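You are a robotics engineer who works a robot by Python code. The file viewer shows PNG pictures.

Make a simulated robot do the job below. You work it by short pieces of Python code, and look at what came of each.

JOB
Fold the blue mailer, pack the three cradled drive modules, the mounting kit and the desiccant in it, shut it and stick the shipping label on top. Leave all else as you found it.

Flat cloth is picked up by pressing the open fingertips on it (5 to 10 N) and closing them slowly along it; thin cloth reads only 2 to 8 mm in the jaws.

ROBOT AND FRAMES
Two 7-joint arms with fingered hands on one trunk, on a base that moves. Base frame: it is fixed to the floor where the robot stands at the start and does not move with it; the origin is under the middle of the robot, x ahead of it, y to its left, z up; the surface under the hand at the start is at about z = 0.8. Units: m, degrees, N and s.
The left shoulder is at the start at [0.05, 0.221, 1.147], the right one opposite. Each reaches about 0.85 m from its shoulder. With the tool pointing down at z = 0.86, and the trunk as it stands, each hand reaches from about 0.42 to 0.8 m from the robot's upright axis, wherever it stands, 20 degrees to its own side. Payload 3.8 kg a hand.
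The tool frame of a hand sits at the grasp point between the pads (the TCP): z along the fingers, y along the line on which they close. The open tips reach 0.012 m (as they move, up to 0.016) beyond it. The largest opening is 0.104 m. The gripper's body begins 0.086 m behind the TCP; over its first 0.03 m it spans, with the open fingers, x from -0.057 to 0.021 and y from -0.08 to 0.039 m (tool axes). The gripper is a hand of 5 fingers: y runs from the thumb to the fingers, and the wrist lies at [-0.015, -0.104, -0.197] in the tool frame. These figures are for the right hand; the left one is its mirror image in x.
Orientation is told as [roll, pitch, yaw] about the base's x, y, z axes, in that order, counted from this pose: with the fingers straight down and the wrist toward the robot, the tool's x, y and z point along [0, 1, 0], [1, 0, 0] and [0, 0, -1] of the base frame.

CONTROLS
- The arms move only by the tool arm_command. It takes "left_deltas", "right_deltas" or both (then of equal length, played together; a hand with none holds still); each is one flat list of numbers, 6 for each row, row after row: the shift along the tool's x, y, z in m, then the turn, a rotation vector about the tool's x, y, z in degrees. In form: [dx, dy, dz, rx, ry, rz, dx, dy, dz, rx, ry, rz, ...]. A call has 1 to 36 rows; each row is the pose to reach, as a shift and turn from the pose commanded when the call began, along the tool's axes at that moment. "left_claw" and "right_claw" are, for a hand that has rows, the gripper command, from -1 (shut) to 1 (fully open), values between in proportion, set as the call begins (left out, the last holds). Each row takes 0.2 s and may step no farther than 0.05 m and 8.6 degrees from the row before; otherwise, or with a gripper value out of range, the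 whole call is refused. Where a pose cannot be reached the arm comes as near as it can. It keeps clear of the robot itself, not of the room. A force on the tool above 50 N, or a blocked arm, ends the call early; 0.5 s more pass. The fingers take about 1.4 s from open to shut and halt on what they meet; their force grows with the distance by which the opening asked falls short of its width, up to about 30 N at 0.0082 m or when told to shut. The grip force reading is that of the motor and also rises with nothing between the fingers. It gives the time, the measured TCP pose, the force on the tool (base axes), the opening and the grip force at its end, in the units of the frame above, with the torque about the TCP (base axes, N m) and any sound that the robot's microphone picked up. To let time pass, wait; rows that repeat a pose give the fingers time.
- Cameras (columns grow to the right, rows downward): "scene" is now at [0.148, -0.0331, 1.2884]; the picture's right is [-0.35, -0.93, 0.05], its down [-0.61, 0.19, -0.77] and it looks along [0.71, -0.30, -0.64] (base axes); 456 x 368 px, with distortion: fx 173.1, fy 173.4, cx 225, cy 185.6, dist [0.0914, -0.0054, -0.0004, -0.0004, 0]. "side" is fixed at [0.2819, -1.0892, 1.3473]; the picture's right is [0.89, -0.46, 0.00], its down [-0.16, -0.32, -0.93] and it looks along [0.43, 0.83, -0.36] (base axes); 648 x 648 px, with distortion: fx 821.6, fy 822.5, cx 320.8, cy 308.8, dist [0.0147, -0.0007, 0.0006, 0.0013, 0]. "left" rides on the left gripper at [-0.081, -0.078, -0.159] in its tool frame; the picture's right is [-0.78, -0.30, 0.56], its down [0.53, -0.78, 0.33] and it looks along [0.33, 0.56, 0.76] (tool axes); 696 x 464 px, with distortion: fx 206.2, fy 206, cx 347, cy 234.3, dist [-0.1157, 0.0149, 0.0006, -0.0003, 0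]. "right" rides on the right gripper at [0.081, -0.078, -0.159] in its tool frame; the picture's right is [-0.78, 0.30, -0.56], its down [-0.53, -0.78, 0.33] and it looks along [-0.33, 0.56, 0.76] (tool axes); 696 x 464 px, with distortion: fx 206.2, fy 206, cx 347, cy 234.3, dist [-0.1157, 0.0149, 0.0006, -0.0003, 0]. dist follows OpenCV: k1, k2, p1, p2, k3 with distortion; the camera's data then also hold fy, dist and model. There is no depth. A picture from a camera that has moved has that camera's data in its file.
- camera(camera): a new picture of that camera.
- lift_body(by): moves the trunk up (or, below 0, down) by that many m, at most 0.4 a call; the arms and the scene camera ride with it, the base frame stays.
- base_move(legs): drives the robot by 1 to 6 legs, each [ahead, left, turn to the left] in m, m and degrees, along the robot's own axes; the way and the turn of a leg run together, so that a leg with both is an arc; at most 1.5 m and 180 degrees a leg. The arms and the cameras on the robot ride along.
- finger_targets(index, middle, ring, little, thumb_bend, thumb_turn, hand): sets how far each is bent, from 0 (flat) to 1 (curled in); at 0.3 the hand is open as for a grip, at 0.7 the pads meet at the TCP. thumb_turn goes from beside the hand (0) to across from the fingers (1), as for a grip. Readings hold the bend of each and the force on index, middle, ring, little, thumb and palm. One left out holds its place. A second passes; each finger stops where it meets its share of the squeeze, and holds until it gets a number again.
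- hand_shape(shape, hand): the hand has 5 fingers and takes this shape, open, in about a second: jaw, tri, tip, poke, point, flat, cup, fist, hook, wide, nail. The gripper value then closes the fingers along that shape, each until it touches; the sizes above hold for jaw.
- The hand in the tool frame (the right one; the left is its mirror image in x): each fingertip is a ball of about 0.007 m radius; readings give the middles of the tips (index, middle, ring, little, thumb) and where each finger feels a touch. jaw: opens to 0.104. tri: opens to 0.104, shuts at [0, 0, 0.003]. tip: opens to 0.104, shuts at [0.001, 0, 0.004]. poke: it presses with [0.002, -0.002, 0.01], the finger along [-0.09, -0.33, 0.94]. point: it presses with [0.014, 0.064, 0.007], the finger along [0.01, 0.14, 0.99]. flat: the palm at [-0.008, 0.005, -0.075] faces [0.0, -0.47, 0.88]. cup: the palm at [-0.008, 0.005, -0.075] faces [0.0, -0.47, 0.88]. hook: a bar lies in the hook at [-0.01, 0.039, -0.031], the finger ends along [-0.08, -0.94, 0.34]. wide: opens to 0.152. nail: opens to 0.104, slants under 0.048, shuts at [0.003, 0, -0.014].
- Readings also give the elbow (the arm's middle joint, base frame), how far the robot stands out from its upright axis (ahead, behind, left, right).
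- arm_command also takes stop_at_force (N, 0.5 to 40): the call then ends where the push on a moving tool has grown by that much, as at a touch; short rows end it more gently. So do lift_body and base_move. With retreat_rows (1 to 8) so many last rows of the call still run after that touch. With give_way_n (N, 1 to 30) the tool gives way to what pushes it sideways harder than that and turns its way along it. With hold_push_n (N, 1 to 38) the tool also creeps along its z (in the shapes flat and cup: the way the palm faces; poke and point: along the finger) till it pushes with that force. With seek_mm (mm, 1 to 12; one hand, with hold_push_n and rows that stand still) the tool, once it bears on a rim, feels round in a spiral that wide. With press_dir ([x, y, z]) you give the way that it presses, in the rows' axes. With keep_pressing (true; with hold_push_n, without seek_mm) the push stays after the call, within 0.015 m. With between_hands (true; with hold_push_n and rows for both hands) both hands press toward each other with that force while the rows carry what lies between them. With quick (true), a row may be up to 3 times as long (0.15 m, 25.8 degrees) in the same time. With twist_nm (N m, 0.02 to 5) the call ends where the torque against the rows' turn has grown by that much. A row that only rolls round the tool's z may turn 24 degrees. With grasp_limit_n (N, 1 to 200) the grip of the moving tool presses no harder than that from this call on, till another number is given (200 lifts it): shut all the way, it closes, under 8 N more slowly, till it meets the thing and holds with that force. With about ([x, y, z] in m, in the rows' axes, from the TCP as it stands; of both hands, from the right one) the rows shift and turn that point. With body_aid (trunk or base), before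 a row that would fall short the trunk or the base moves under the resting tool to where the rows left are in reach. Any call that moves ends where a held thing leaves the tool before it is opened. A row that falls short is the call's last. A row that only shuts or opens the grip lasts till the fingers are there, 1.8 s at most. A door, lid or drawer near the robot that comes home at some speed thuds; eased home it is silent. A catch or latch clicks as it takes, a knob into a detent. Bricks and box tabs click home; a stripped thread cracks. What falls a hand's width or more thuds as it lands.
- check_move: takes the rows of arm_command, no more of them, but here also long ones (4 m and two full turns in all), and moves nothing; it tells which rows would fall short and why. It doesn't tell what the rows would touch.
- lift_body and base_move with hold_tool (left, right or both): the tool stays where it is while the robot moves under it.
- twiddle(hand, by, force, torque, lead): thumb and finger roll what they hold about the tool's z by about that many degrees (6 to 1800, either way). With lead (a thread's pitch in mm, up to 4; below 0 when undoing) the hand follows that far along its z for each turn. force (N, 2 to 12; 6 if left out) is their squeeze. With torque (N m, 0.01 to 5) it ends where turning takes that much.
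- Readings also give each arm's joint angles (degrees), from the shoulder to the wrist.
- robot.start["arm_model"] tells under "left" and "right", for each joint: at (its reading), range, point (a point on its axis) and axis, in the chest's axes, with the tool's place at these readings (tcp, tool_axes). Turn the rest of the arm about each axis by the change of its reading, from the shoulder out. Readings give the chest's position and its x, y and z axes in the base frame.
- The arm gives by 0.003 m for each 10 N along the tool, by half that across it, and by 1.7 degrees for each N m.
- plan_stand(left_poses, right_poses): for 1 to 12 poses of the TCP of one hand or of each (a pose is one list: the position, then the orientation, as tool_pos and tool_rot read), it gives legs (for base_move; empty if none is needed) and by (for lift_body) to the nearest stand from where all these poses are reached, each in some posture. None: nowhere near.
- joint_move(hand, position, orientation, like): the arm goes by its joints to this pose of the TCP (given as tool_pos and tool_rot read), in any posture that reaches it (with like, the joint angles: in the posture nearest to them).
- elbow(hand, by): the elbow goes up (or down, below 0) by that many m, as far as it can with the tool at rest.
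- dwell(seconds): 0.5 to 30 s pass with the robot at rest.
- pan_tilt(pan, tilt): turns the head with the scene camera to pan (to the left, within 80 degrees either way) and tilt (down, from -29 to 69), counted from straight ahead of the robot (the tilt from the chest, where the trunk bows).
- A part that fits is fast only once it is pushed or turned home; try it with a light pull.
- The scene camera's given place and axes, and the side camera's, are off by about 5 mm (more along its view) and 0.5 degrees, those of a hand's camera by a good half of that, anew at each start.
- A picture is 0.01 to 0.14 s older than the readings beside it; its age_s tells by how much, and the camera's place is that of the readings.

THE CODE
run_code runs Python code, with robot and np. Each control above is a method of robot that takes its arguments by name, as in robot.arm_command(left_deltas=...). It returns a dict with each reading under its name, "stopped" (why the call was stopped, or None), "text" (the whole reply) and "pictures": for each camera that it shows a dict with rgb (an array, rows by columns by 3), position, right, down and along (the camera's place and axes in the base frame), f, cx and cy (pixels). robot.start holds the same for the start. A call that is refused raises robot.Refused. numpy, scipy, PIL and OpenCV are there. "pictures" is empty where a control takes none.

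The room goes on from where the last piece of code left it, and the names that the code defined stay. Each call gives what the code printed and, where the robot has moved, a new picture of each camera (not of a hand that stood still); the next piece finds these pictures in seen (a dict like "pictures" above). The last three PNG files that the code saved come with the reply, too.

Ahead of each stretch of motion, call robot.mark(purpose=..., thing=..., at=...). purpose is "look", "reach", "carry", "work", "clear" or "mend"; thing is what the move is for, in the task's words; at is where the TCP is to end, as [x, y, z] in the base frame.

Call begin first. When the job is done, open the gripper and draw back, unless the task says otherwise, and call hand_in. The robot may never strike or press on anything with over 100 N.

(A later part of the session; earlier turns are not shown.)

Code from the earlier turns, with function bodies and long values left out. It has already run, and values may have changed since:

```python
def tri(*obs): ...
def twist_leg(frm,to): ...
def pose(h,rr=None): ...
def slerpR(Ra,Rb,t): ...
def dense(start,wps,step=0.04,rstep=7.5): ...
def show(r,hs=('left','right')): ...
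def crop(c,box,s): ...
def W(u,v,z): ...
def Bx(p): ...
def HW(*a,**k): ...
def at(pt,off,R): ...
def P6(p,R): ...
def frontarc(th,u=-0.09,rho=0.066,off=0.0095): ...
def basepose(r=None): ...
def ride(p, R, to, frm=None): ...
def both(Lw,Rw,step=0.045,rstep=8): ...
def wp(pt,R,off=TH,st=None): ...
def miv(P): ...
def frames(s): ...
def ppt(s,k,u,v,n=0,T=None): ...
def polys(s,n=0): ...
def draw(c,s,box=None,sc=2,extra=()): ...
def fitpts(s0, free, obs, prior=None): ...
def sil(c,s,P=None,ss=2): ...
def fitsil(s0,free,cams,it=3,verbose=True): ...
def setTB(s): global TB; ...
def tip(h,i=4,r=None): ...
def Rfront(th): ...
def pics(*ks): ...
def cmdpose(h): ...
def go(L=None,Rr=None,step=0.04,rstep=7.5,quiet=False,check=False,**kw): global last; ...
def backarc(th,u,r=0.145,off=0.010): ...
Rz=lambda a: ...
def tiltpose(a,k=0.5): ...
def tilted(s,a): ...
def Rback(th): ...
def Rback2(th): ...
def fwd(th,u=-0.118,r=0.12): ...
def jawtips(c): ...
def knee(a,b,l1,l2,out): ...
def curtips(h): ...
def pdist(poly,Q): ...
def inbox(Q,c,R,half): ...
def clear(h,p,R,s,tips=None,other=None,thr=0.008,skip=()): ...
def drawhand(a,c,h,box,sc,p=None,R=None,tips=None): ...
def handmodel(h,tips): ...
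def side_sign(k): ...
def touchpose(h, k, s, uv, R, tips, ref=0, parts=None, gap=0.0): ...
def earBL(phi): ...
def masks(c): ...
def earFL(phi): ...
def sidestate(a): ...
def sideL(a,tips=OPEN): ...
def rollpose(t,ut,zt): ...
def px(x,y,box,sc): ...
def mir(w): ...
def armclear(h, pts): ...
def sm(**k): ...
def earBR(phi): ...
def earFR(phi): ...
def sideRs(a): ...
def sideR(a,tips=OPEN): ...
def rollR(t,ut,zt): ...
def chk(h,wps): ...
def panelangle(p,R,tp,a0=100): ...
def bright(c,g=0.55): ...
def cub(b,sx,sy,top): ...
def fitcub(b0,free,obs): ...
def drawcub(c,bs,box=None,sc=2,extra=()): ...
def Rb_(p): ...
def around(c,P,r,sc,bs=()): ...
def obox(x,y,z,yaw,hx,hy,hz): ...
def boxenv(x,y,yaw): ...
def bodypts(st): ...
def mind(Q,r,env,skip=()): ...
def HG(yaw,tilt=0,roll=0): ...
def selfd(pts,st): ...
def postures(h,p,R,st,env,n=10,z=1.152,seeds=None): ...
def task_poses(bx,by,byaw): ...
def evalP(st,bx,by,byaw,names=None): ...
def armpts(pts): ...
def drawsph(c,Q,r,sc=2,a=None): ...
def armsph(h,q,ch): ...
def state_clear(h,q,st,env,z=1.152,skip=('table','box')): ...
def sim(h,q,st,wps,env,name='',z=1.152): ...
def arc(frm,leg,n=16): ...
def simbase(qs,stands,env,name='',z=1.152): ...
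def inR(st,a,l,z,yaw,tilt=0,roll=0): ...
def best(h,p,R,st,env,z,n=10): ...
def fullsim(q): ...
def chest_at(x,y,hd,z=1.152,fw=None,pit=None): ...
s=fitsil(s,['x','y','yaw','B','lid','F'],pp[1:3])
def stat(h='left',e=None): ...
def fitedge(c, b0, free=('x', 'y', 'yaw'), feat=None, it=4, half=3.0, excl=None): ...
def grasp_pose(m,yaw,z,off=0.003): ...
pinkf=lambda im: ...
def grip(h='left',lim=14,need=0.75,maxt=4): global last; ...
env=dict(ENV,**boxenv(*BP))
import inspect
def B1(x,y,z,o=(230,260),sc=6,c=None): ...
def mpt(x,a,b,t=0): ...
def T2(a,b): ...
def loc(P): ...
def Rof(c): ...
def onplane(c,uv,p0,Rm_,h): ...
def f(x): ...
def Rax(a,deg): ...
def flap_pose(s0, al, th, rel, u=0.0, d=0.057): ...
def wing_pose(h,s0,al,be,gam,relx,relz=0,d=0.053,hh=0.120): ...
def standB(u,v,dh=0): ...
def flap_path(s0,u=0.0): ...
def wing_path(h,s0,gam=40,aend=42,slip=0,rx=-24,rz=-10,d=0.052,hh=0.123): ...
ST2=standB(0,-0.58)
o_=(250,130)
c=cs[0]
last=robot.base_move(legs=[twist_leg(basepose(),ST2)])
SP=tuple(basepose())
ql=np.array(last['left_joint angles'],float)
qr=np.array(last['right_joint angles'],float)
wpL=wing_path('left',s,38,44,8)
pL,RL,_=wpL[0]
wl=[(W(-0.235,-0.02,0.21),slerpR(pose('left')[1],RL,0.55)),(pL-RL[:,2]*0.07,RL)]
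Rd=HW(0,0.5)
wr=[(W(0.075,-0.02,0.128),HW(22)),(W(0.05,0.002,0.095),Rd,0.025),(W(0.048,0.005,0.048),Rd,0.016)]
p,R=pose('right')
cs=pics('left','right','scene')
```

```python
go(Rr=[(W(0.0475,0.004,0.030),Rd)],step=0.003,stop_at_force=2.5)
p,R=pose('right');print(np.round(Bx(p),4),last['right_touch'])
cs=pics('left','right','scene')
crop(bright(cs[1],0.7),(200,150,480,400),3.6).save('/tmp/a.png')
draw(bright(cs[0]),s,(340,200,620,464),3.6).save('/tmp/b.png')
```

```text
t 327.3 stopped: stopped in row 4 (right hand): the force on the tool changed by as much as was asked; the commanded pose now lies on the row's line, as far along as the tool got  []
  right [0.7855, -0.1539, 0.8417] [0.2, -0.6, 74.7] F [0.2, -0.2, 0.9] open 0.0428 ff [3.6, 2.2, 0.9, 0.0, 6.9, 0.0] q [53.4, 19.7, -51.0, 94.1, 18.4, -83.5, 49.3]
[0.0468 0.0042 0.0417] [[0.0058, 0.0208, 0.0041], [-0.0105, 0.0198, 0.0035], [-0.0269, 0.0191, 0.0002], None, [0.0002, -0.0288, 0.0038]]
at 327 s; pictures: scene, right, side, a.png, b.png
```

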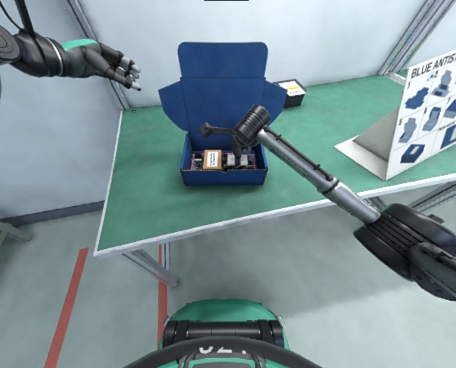

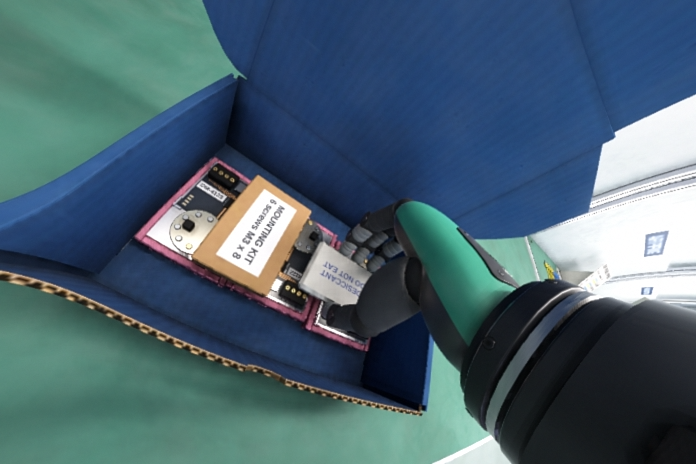

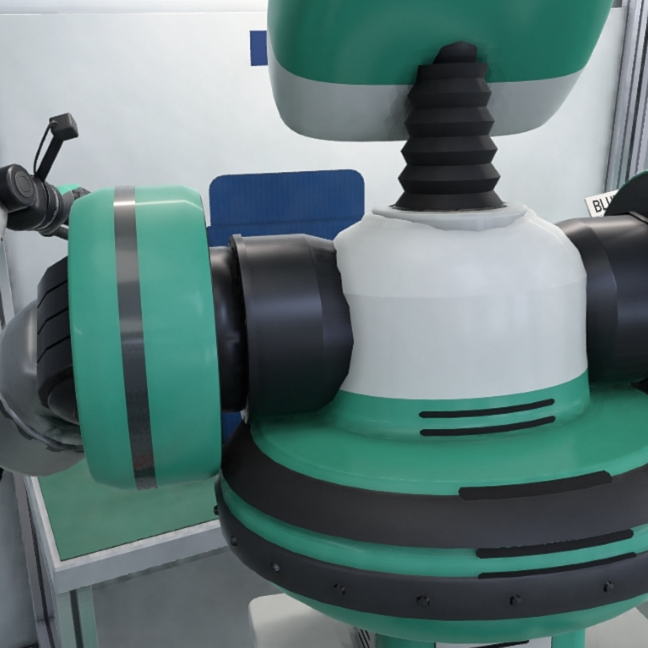

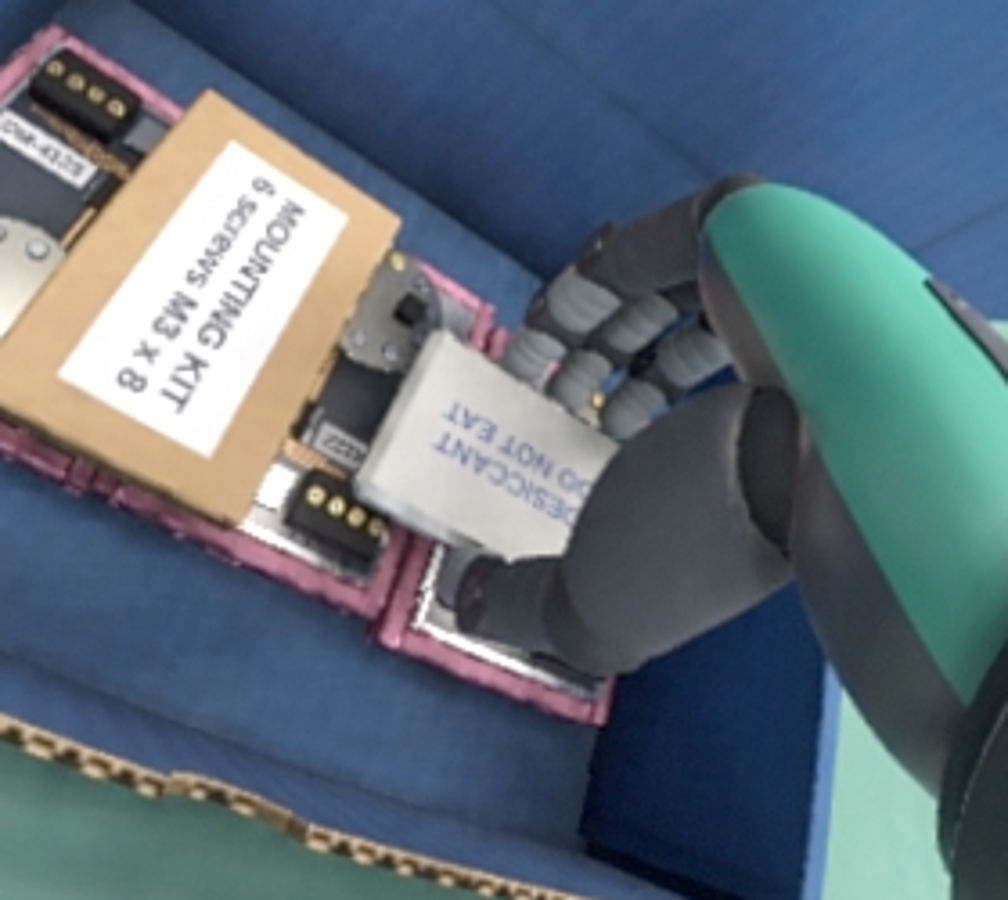

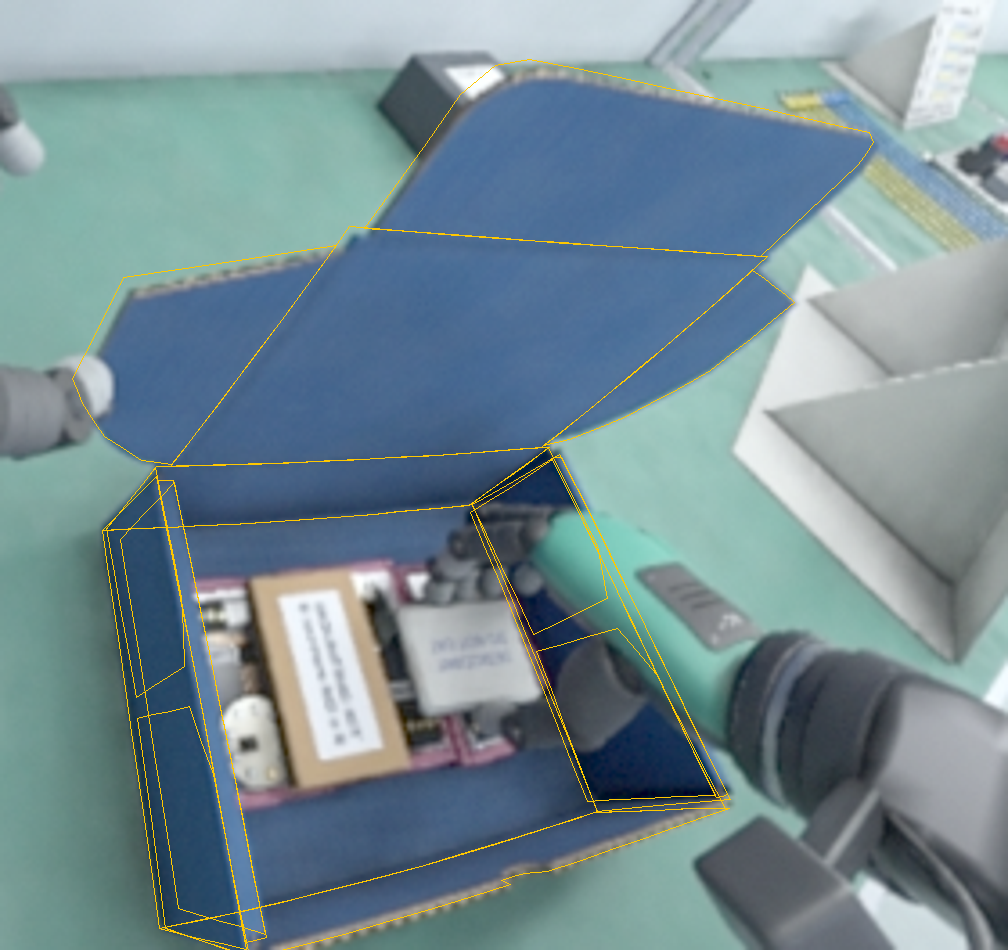

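```python
p,R=cmdpose('right')
robot.mark(purpose="clear",thing="desiccant",at=[float(v) for v in W(0.047,-0.004,0.10)])
go(Rr=[(p,R)]*3+[(p+[0,0,0.02],R,0.01),(W(0.045,-0.004,0.10),R,0.04)],right_claw=0.25)
cdes=pics('right','left')
fp=flap_path(s);pf,Rf,_=fp[0]
wr=[(W(0.025,-0.01,0.22),HW(0,4)),(W(0.01,0.02,0.325),HW(0,9)),(W(0.0,0.075,0.348),Rf,0.03),(pf-Rf[:,2]*0.035,Rf,0.025)]
for p_,R_ in dense(cmdpose('right'),wr,0.015,5): 
    o=clear('right',p_,R_,s,tips=jawtips(-0.2),thr=0.012)
    if o: print(np.round(Bx(p_),3),o)
robot.mark(purpose="reach",thing="tuck flap of the mailer",at=[float(v) for v in pf])
go(Rr=wr,step=0.045,right_claw=-0.25);stat('right')
cs=pics('left','right','scene','side')
crop(bright(cdes[0],0.7),(200,150,480,400),3.6).save('/tmp/a.png')
draw(bright(cs[1]),s,None,1.6).save('/tmp/b.png')
draw(bright(cs[0]),s,(340,150,640,464),3.2).save('/tmp/c.png')
```

```text
t 329.8 stopped: None  []
  right [0.7812, -0.1613, 0.9019] [0.3, -0.6, 74.7] F [0.0, 0.5, 0.0] open 0.0653 ff [0.0, 0.1, 0.1, 0.0, 0.1, 0.0] q [57.3, 19.0, -48.0, 98.5, 21.2, -91.6, 48.0]
t 332.5 stopped: None  []
  right [0.7645, -0.0482, 1.1337] [-0.5, -9.7, 75.0] F [0.4, -0.4, 0.2] open 0.0385 ff [0.1, 0.1, 0.0, 0.1, 0.0, 0.1] q [97.3, 4.6, -54.3, 62.5, 35.5, -87.7, 42.4]
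  elbow [0.8926, -0.4312, 1.1542] arm 0.136 tuck wr hand 0.011 tuck thumb chest z 1.1475
at 332 s; pictures: scene, right, side, a.png, b.png, c.png
```

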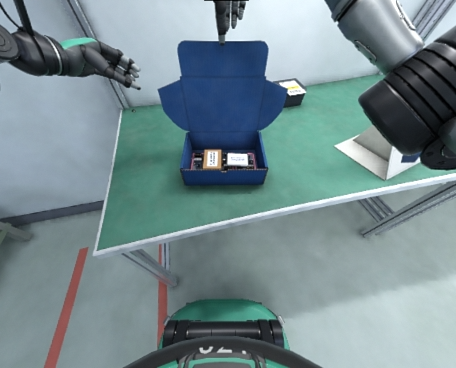

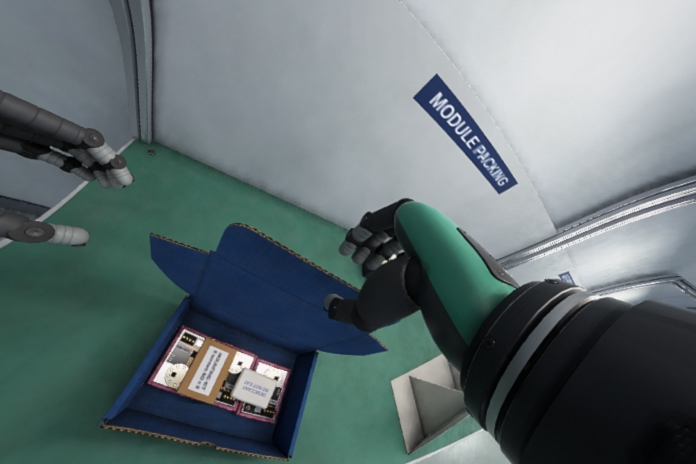

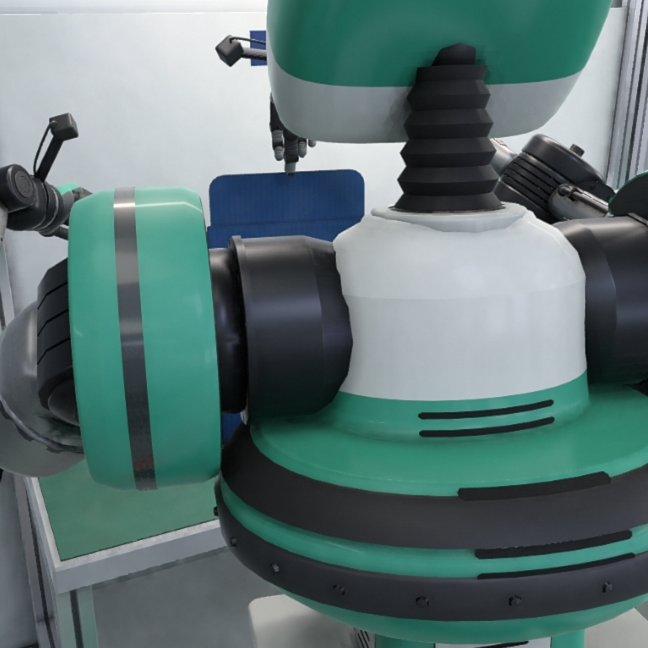

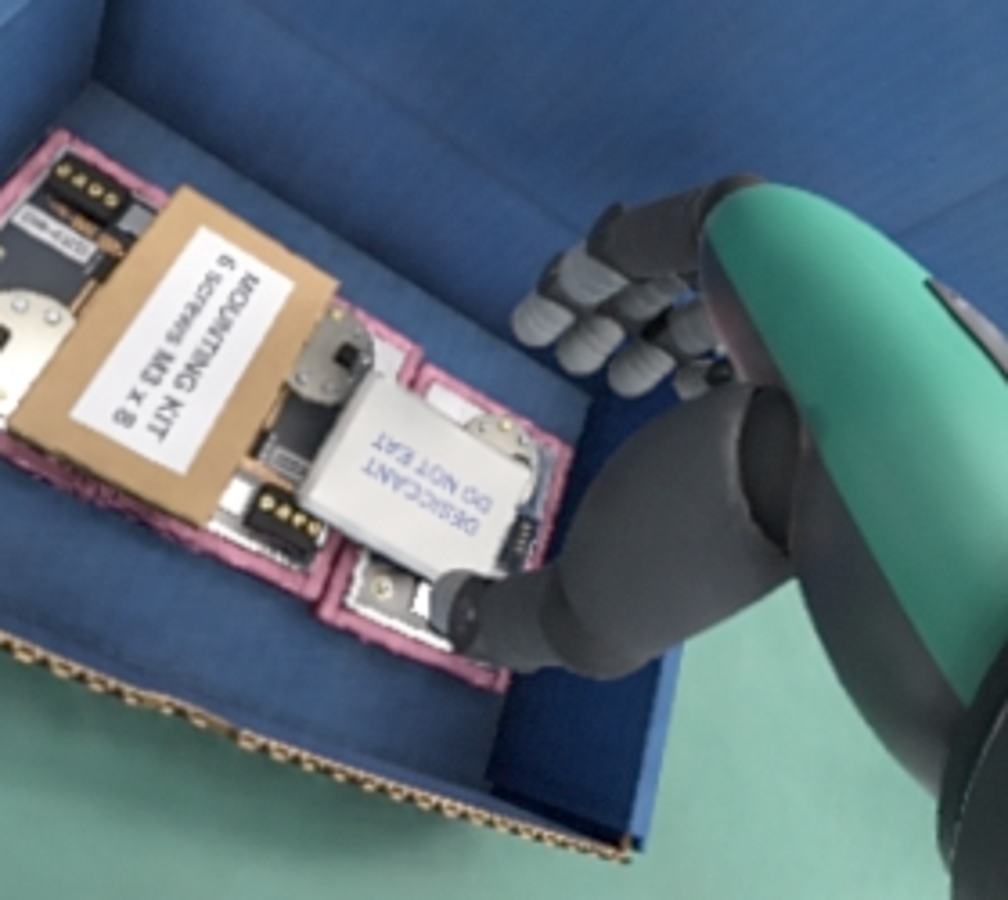

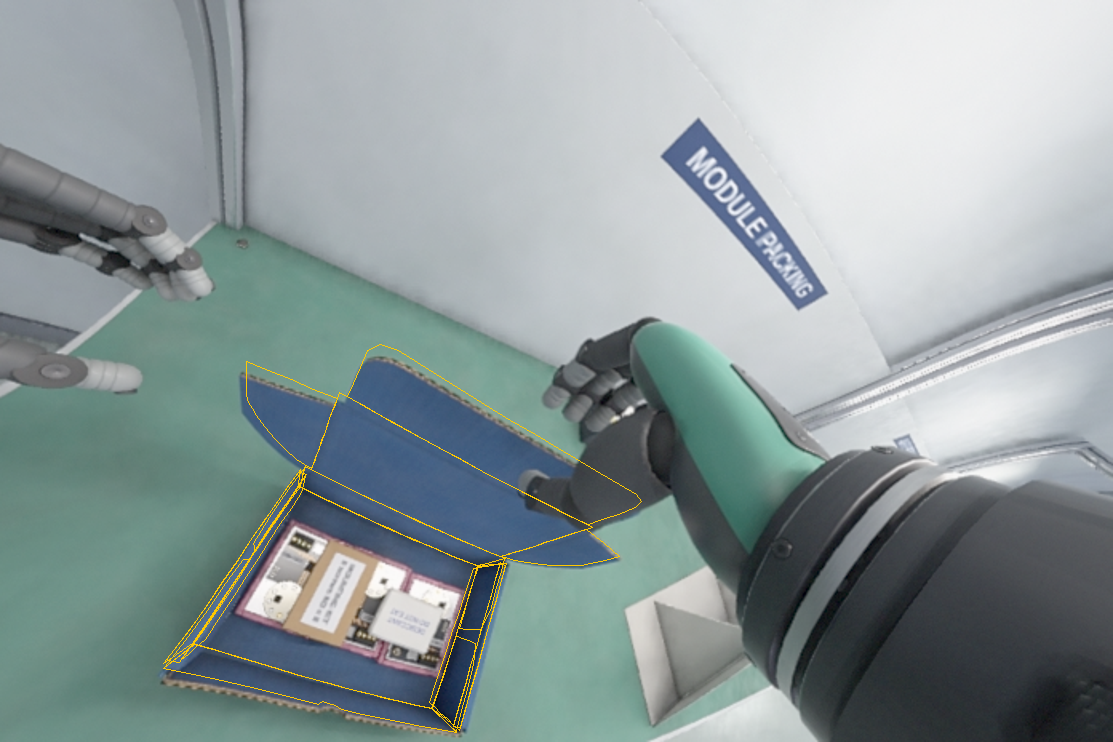

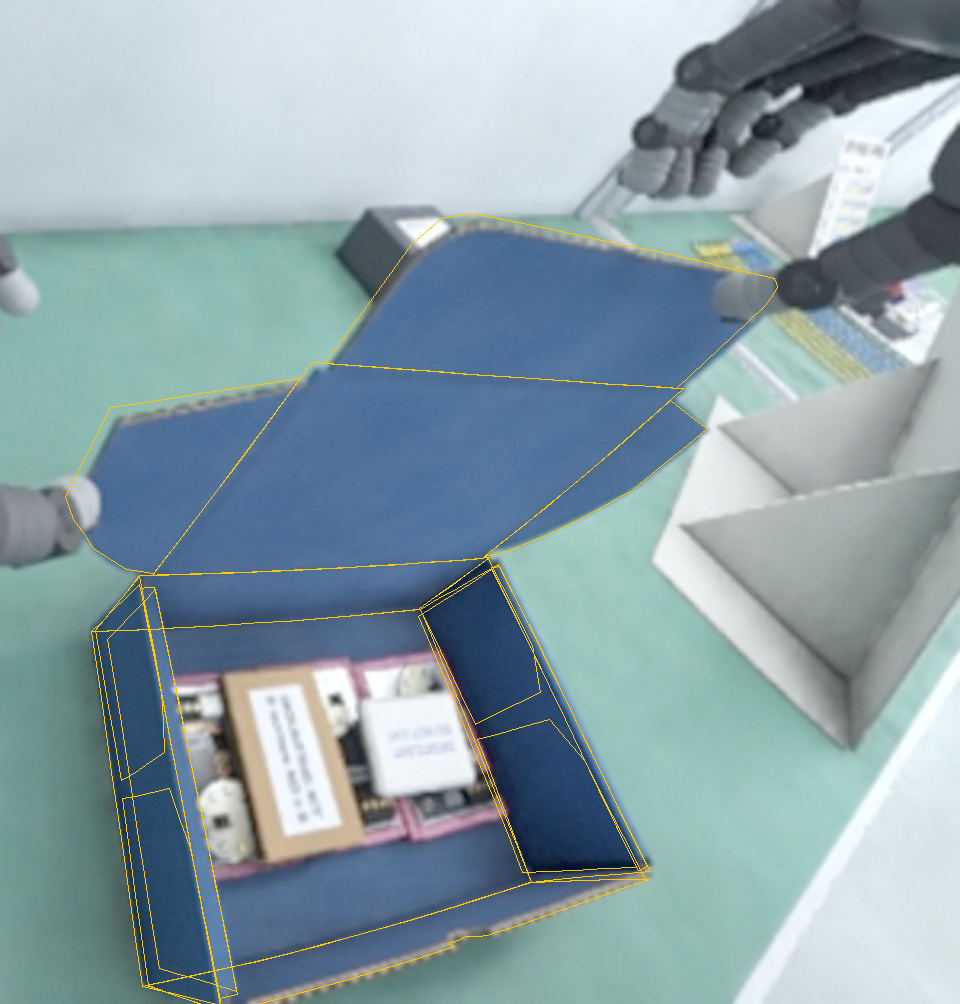

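```python
s1=fitsil(s,['x','y','yaw','lid','F'],[cs[0],cs[1]])
s2=fitsil(s,['x','y','yaw','lid','F'],[cs[1]])
s3=fitsil(s,['x','y','yaw','lid','F'],[cs[0]])
draw(bright(cs[1]),s1,(90,205,400,464),3.6).save('/tmp/b.png')
draw(bright(cs[0]),s1,(340,200,600,464),3.8).save('/tmp/c.png')
for z in (s,s1,s2,s3): print(np.round(Bx(ppt(z,'tuck',0,0.383)),4),np.round(Bx(ppt(z,'lid',0,0.161)),4))
```

```text
{'x': 0.74, 'y': -0.1502, 'yaw': -14.3, 'lid': -1.0, 'F': 90.2} 49.03
{'x': 0.74, 'y': -0.1513, 'yaw': -14.4, 'lid': -0.6, 'F': 89.9} 27.63
{'x': 0.7407, 'y': -0.149, 'yaw': -14.4, 'lid': -1.0, 'F': 92.1} 19.65
[-0.      0.1087  0.2995] [-0.      0.0894  0.0783]
[0.0002 0.1046 0.2995] [0.0005 0.0852 0.0783]
[0.0008 0.102  0.2996] [0.001  0.0841 0.0783]
[0.0009 0.1058 0.2995] [0.0012 0.0865 0.0783]
at 332 s; pictures: b.png, c.png
```

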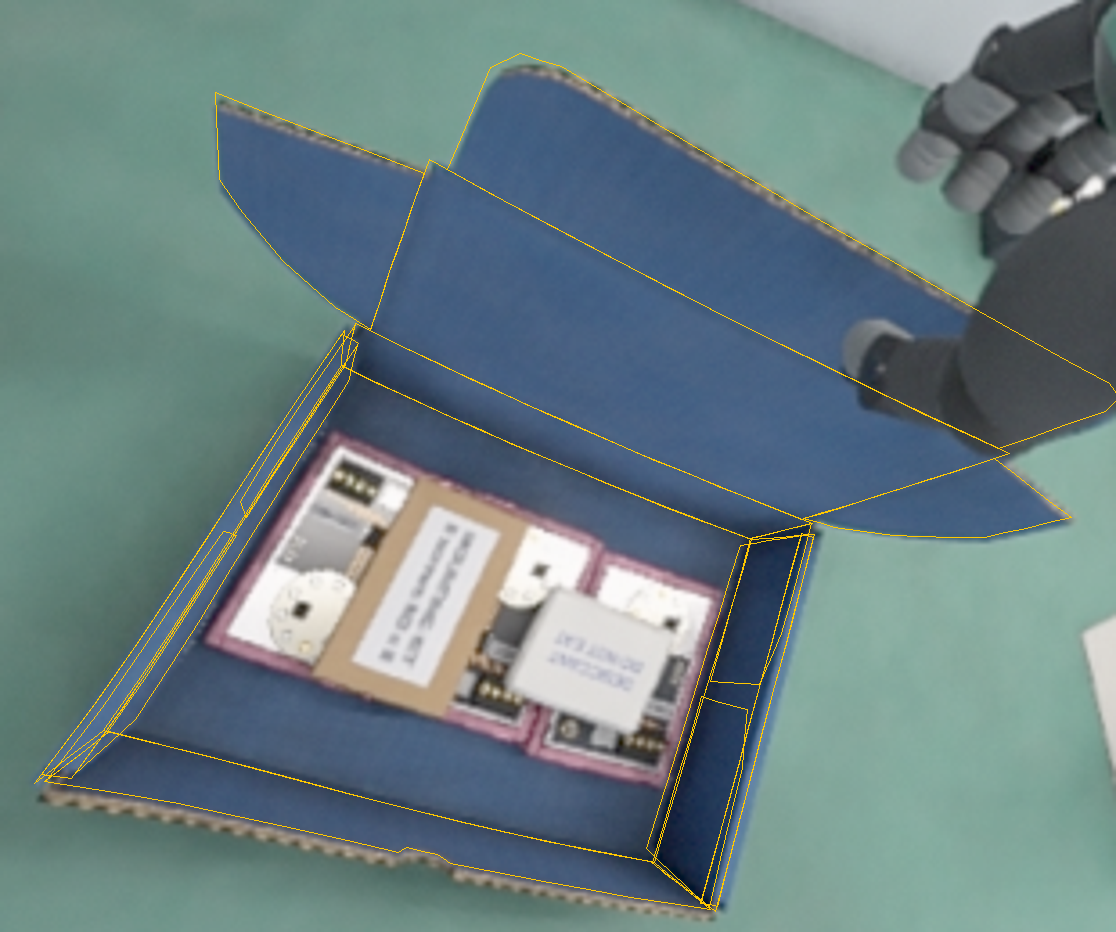

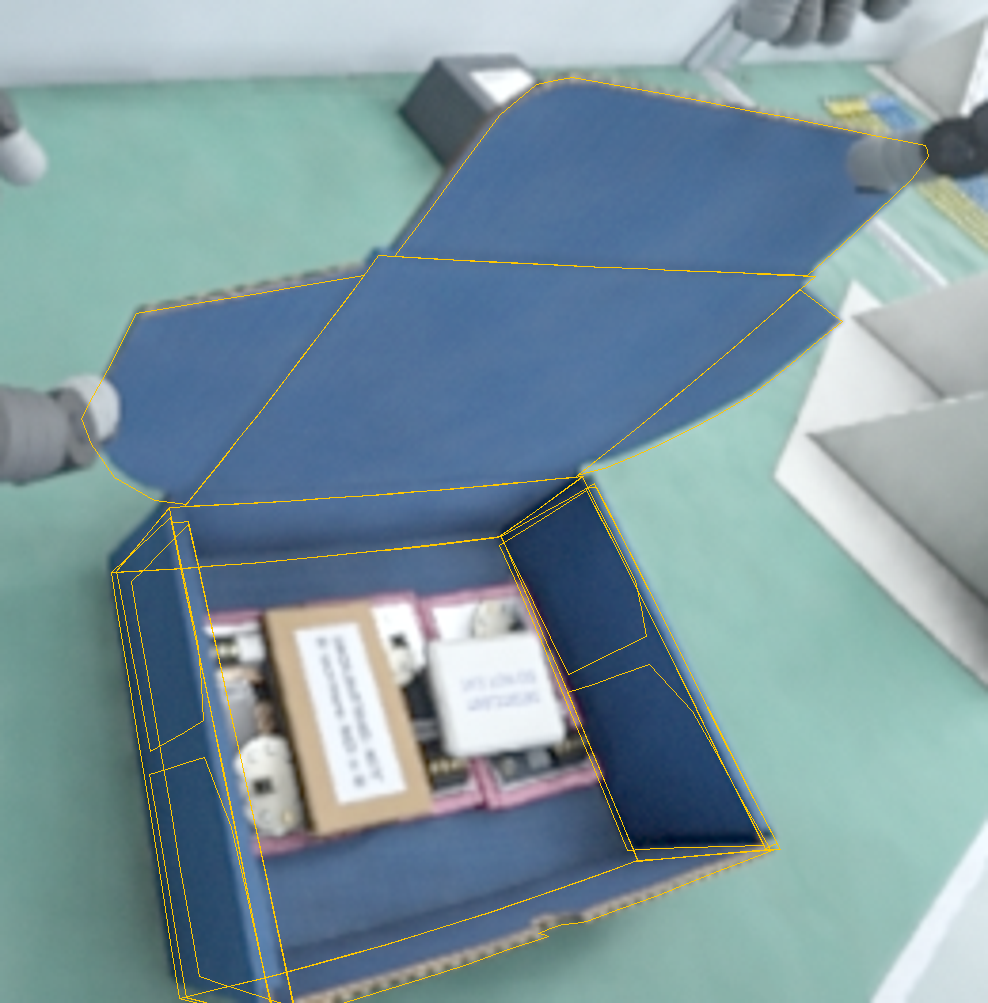

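```python
oR,sR_=(90,205),3.6;oL,sL_=(340,200),3.8
for n,a,b in [('wL top',(215,100),(135,310)),('wR top',(1072,518),(840,320)),('lid TL',(428,168),(376,252)),('hinge L',(362,328),(176,494)),('hinge R',(808,521),(580,470)),('F top R',(716,916),(772,852)),('notch L',(408,856),(540,922)),('floor BR',(752,540),(502,530))]:
    r=tri((cs[1],px(*a,oR,sR_)),(cs[0],px(*b,oL,sL_)));print(n,np.round(Bx(r[0]),4),r[1])
for k,u,v in [('wL',-0.187,0.295),('wR',0.187,0.295),('lid',-0.118,0.326),('lid',-0.118,0.161),('lid',0.118,0.161),('F',0.125,-0.162),('F',-0.01,-0.162)]: print(k,np.round(Bx(ppt(s,k,u,v)),4))
for a in [(560,72),(760,185),(960,300)]: print('flap top',[B1(*a,z,oR,sR_,cs[1]) for z in (0.3135,0.317)])
for a in [(600,78),(780,115)]: print('flap top L',[B1(*a,z,oL,sL_,cs[0]) for z in (0.3135,0.317)])
sd=cs[3];draw(sd,s,(195,155,385,255),5.5).save('/tmp/a.png')
```

```text
wL top [-0.1863  0.0939  0.2107] [array([ 0.5, -1.5]), array([0.4, 1.5])]
wR top [0.189  0.1007 0.2108] [array([ 0. , -0.4]), array([0.2, 0.3])]
lid TL [-0.1173  0.0976  0.2417] [array([ 0.5, -1.8]), array([0.6, 1.6])]
hinge L [-0.1215  0.0849  0.0815] [array([ 0.6, -1.7]), array([0.6, 1.7])]
hinge R [0.1204 0.0879 0.0819] [array([ 0.1, -0.8]), array([0.4, 0.7])]
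F top R [ 0.1351 -0.0885  0.0726] [array([ 0.1, -0.7]), array([0.5, 0.7])]
notch L [-0.0019 -0.0872  0.0728] [array([ 0.8, -2.3]), array([1.1, 2.1])]
floor BR [0.1251 0.0825 0.0069] [array([ 0.2, -0.8]), array([0.4, 0.7])]
wL [-0.187   0.1011  0.2118]
wR [0.187  0.1011 0.2118]
lid [-0.118   0.1038  0.2427]
lid [-0.118   0.0894  0.0783]
lid [0.118  0.0894 0.0783]
F [ 0.125  -0.0867  0.0795]
F [-0.01   -0.0867  0.0795]
flap top [array([-0.0963,  0.1027,  0.3135]), array([-0.096 ,  0.1004,  0.317 ])]
flap top [array([-0.039 ,  0.1051,  0.3135]), array([-0.0399,  0.1027,  0.317 ])]
flap top [array([0.031 , 0.1062, 0.3135]), array([0.0286, 0.1038, 0.317 ])]
flap top L [array([-0.0849,  0.1063,  0.3135]), array([-0.0929,  0.1007,  0.317 ])]
flap top L [array([-0.0005,  0.1065,  0.3135]), array([-0.012 ,  0.1008,  0.317 ])]
at 332 s; pictures: a.png
```

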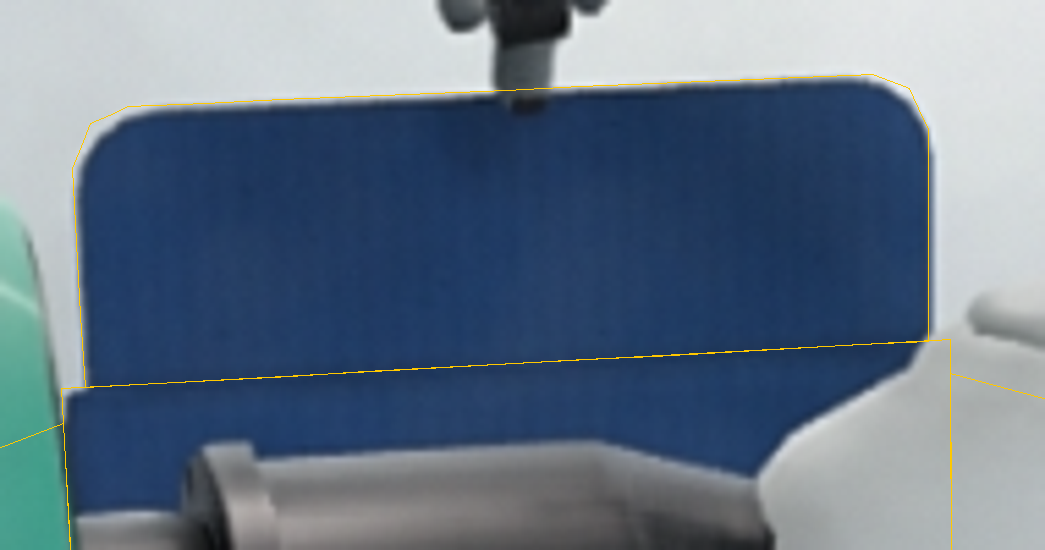

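```python
s['x'],s['y']=W(0.0005,-0.002,0)[:2];s['yaw']=-14.6;s['lid']=-0.5;setTB(s)
fp=flap_path(s,0.0);pf,Rf,_=fp[0];print(np.round(Bx(pf),4))
robot.mark(purpose="reach",thing="tuck flap of the mailer",at=[float(v) for v in pf])
go(Rr=[(pf+[0,0,0.015],Rf,0.012),(pf,Rf,0.008)],quiet=True)
grip('right',14)
p,R=pose('right');print(np.round(Bx(p),4),[None if t is None else np.round(Bx(p+R@np.array(t)),4).tolist() for t in last['right_touch']])
cs=pics('left','right','side')
draw(bright(cs[1]),s,(130,170,480,464),3).save('/tmp/b.png')
draw(bright(cs[0]),s,(340,150,640,464),3.2).save('/tmp/c.png')
go(Rr=[w[:2] for w in fp[1:]],step=0.012,rstep=6,check=True)
```

```text
[0.     0.1062 0.3026]
t 335.5 stopped: None  []
  right [0.7648, -0.0445, 1.1035] [0.0, -10.4, 75.6] F [-1.0, -1.1, 0.4] open 0.0 ff [5.5, 0.6, 2.6, 2.3, 11.4, 0.0] q [93.9, 6.8, -56.4, 65.8, 35.0, -84.8, 44.4]
13.3 [[0.0061, -0.0025, 0.0038], [-0.0107, -0.0021, 0.0006], [-0.028, -0.0006, 0.0004], [-0.0426, 0.0015, -0.0115], [-0.0001, -0.0052, 0.005]]
[-0.0013  0.1064  0.3035] [[-0.0073, 0.1046, 0.2993], [0.0095, 0.1044, 0.3025], [0.0268, 0.1059, 0.303], [0.0414, 0.1059, 0.3151], [-0.0011, 0.1021, 0.2976]]
CHECK 18 rows: every row is in reach
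right fingertips at the last pose, as now bent (base frame): [[0.741, -0.117, 1.02], [0.757, -0.123, 1.021], [0.773, -0.129, 1.021], [0.785, -0.144, 1.023], [0.747, -0.119, 1.006]]
at 336 s; pictures: scene, right, side, b.png, c.png
```

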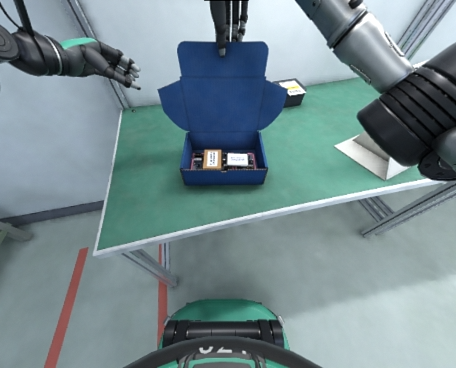

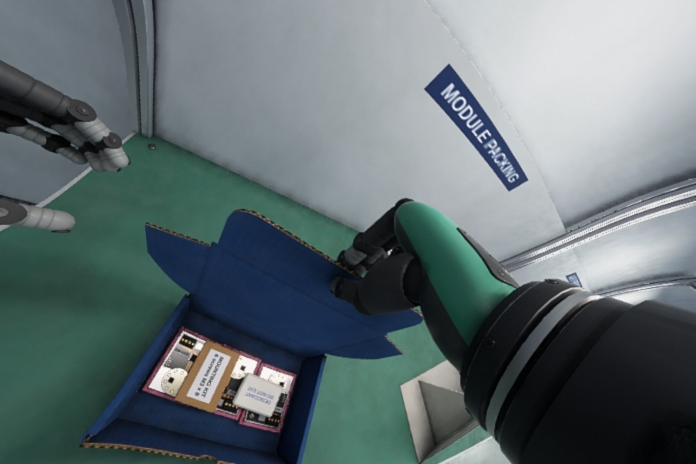

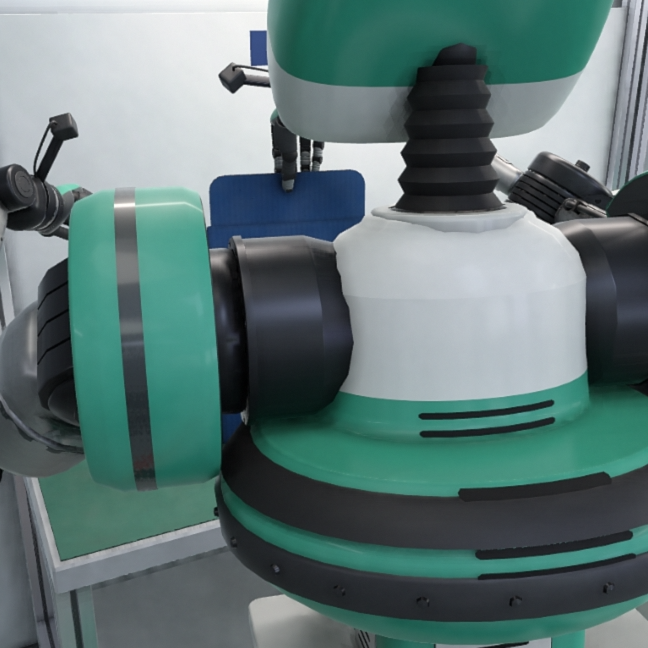

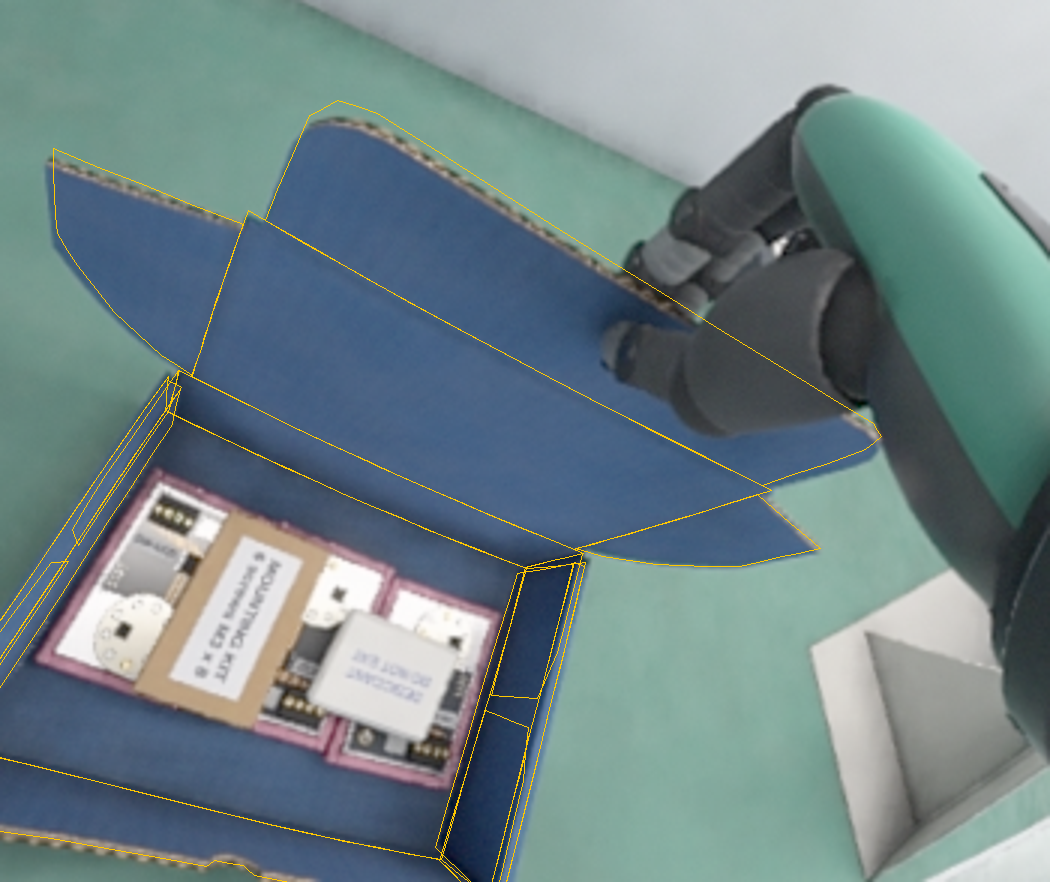

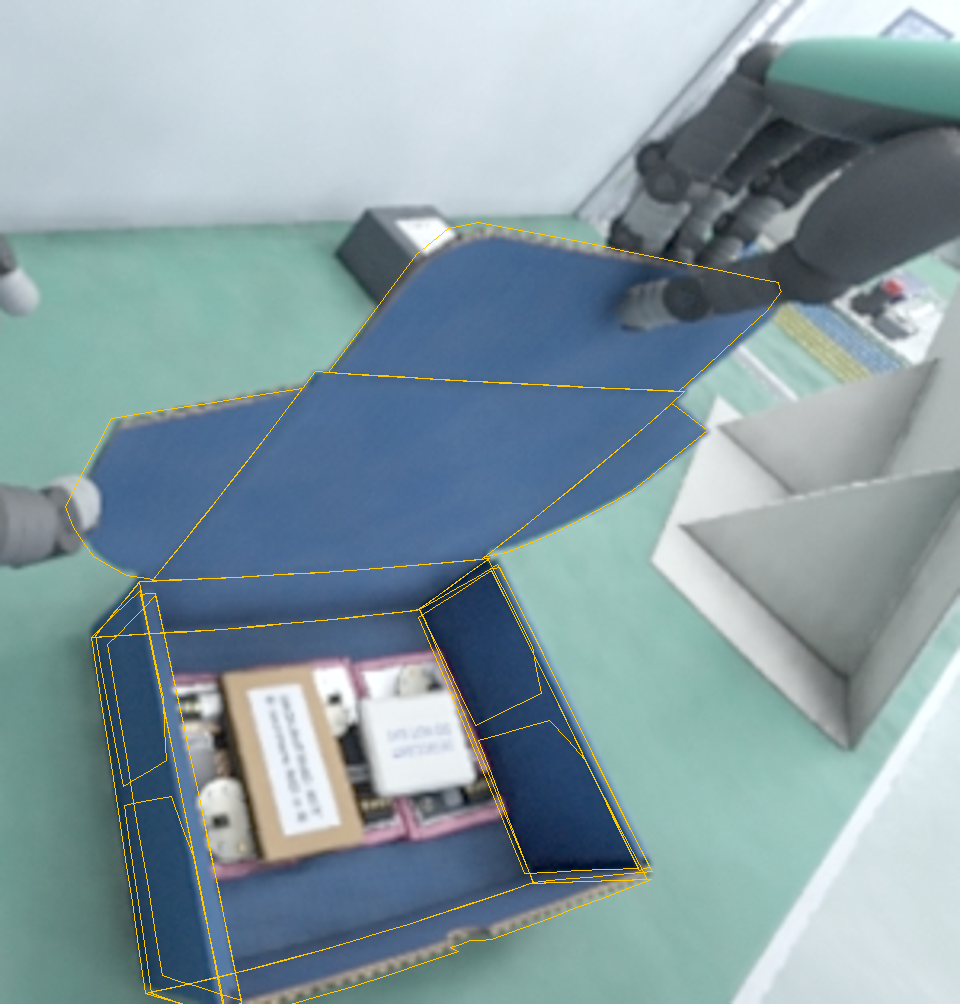

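```python
PIN=np.array([0,-0.0038,0.004])
def flap_pose(s0,al,th,rel,u=0.0,d=0.056):
    s_=dict(s0,lid=al,tuck=th);Rp,tp=frames(s_)['tuck']
    pt=Rp@np.array([u,0.326+d,0])+tp
    z=-Rp[:,1];y=-Rp[:,2];R=np.stack([np.cross(y,z),y,z],1)
    R=Rax(Rp[:,0],rel)@R
    return pt-R@PIN,R,s_
s['lid']=0.2
fp=[flap_pose(s,s['lid']+da,th,rel,-0.001) for da,th,rel in [(0,0,15),(4,5,20),(6,15,16),(6,30,7),(6,50,-3),(6,70,-12),(6,90,-19),(6,112,-23)]]
for w in fp: print(np.round(Bx(w[0]),4))
robot.mark(purpose="work",thing="tuck flap of the mailer",at=[float(v) for v in fp[-1][0]])
go(Rr=[w[:2] for w in fp[1:5]],step=0.011,rstep=5)
cs=pics('left','right','side')
draw(bright(cs[1]),fp[4][2],(100,150,480,464),2.8).save('/tmp/b.png')
draw(bright(cs[0]),fp[4][2],(340,150,640,464),3.2).save('/tmp/c.png')
```

```text
[-0.001   0.107   0.3035]
[-0.001   0.0855  0.3043]
[-0.001   0.0675  0.3021]
[-0.001   0.0536  0.2961]
[-0.001   0.0382  0.283 ]
[-0.001   0.0281  0.2656]
[-0.001   0.0243  0.2458]
[-0.001   0.0279  0.224 ]
t 337.8 stopped: None  []
  right [0.7483, -0.1104, 1.0882] [-0.4, -50.2, 75.6] F [-0.1, -2.8, 9.4] open 0.0 ff [8.2, 3.0, 4.2, 2.7, 13.6, 0.0] q [77.5, 25.6, -70.4, 110.7, -8.7, -80.2, 73.2]
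at 338 s; pictures: scene, right, side, b.png, c.png
```

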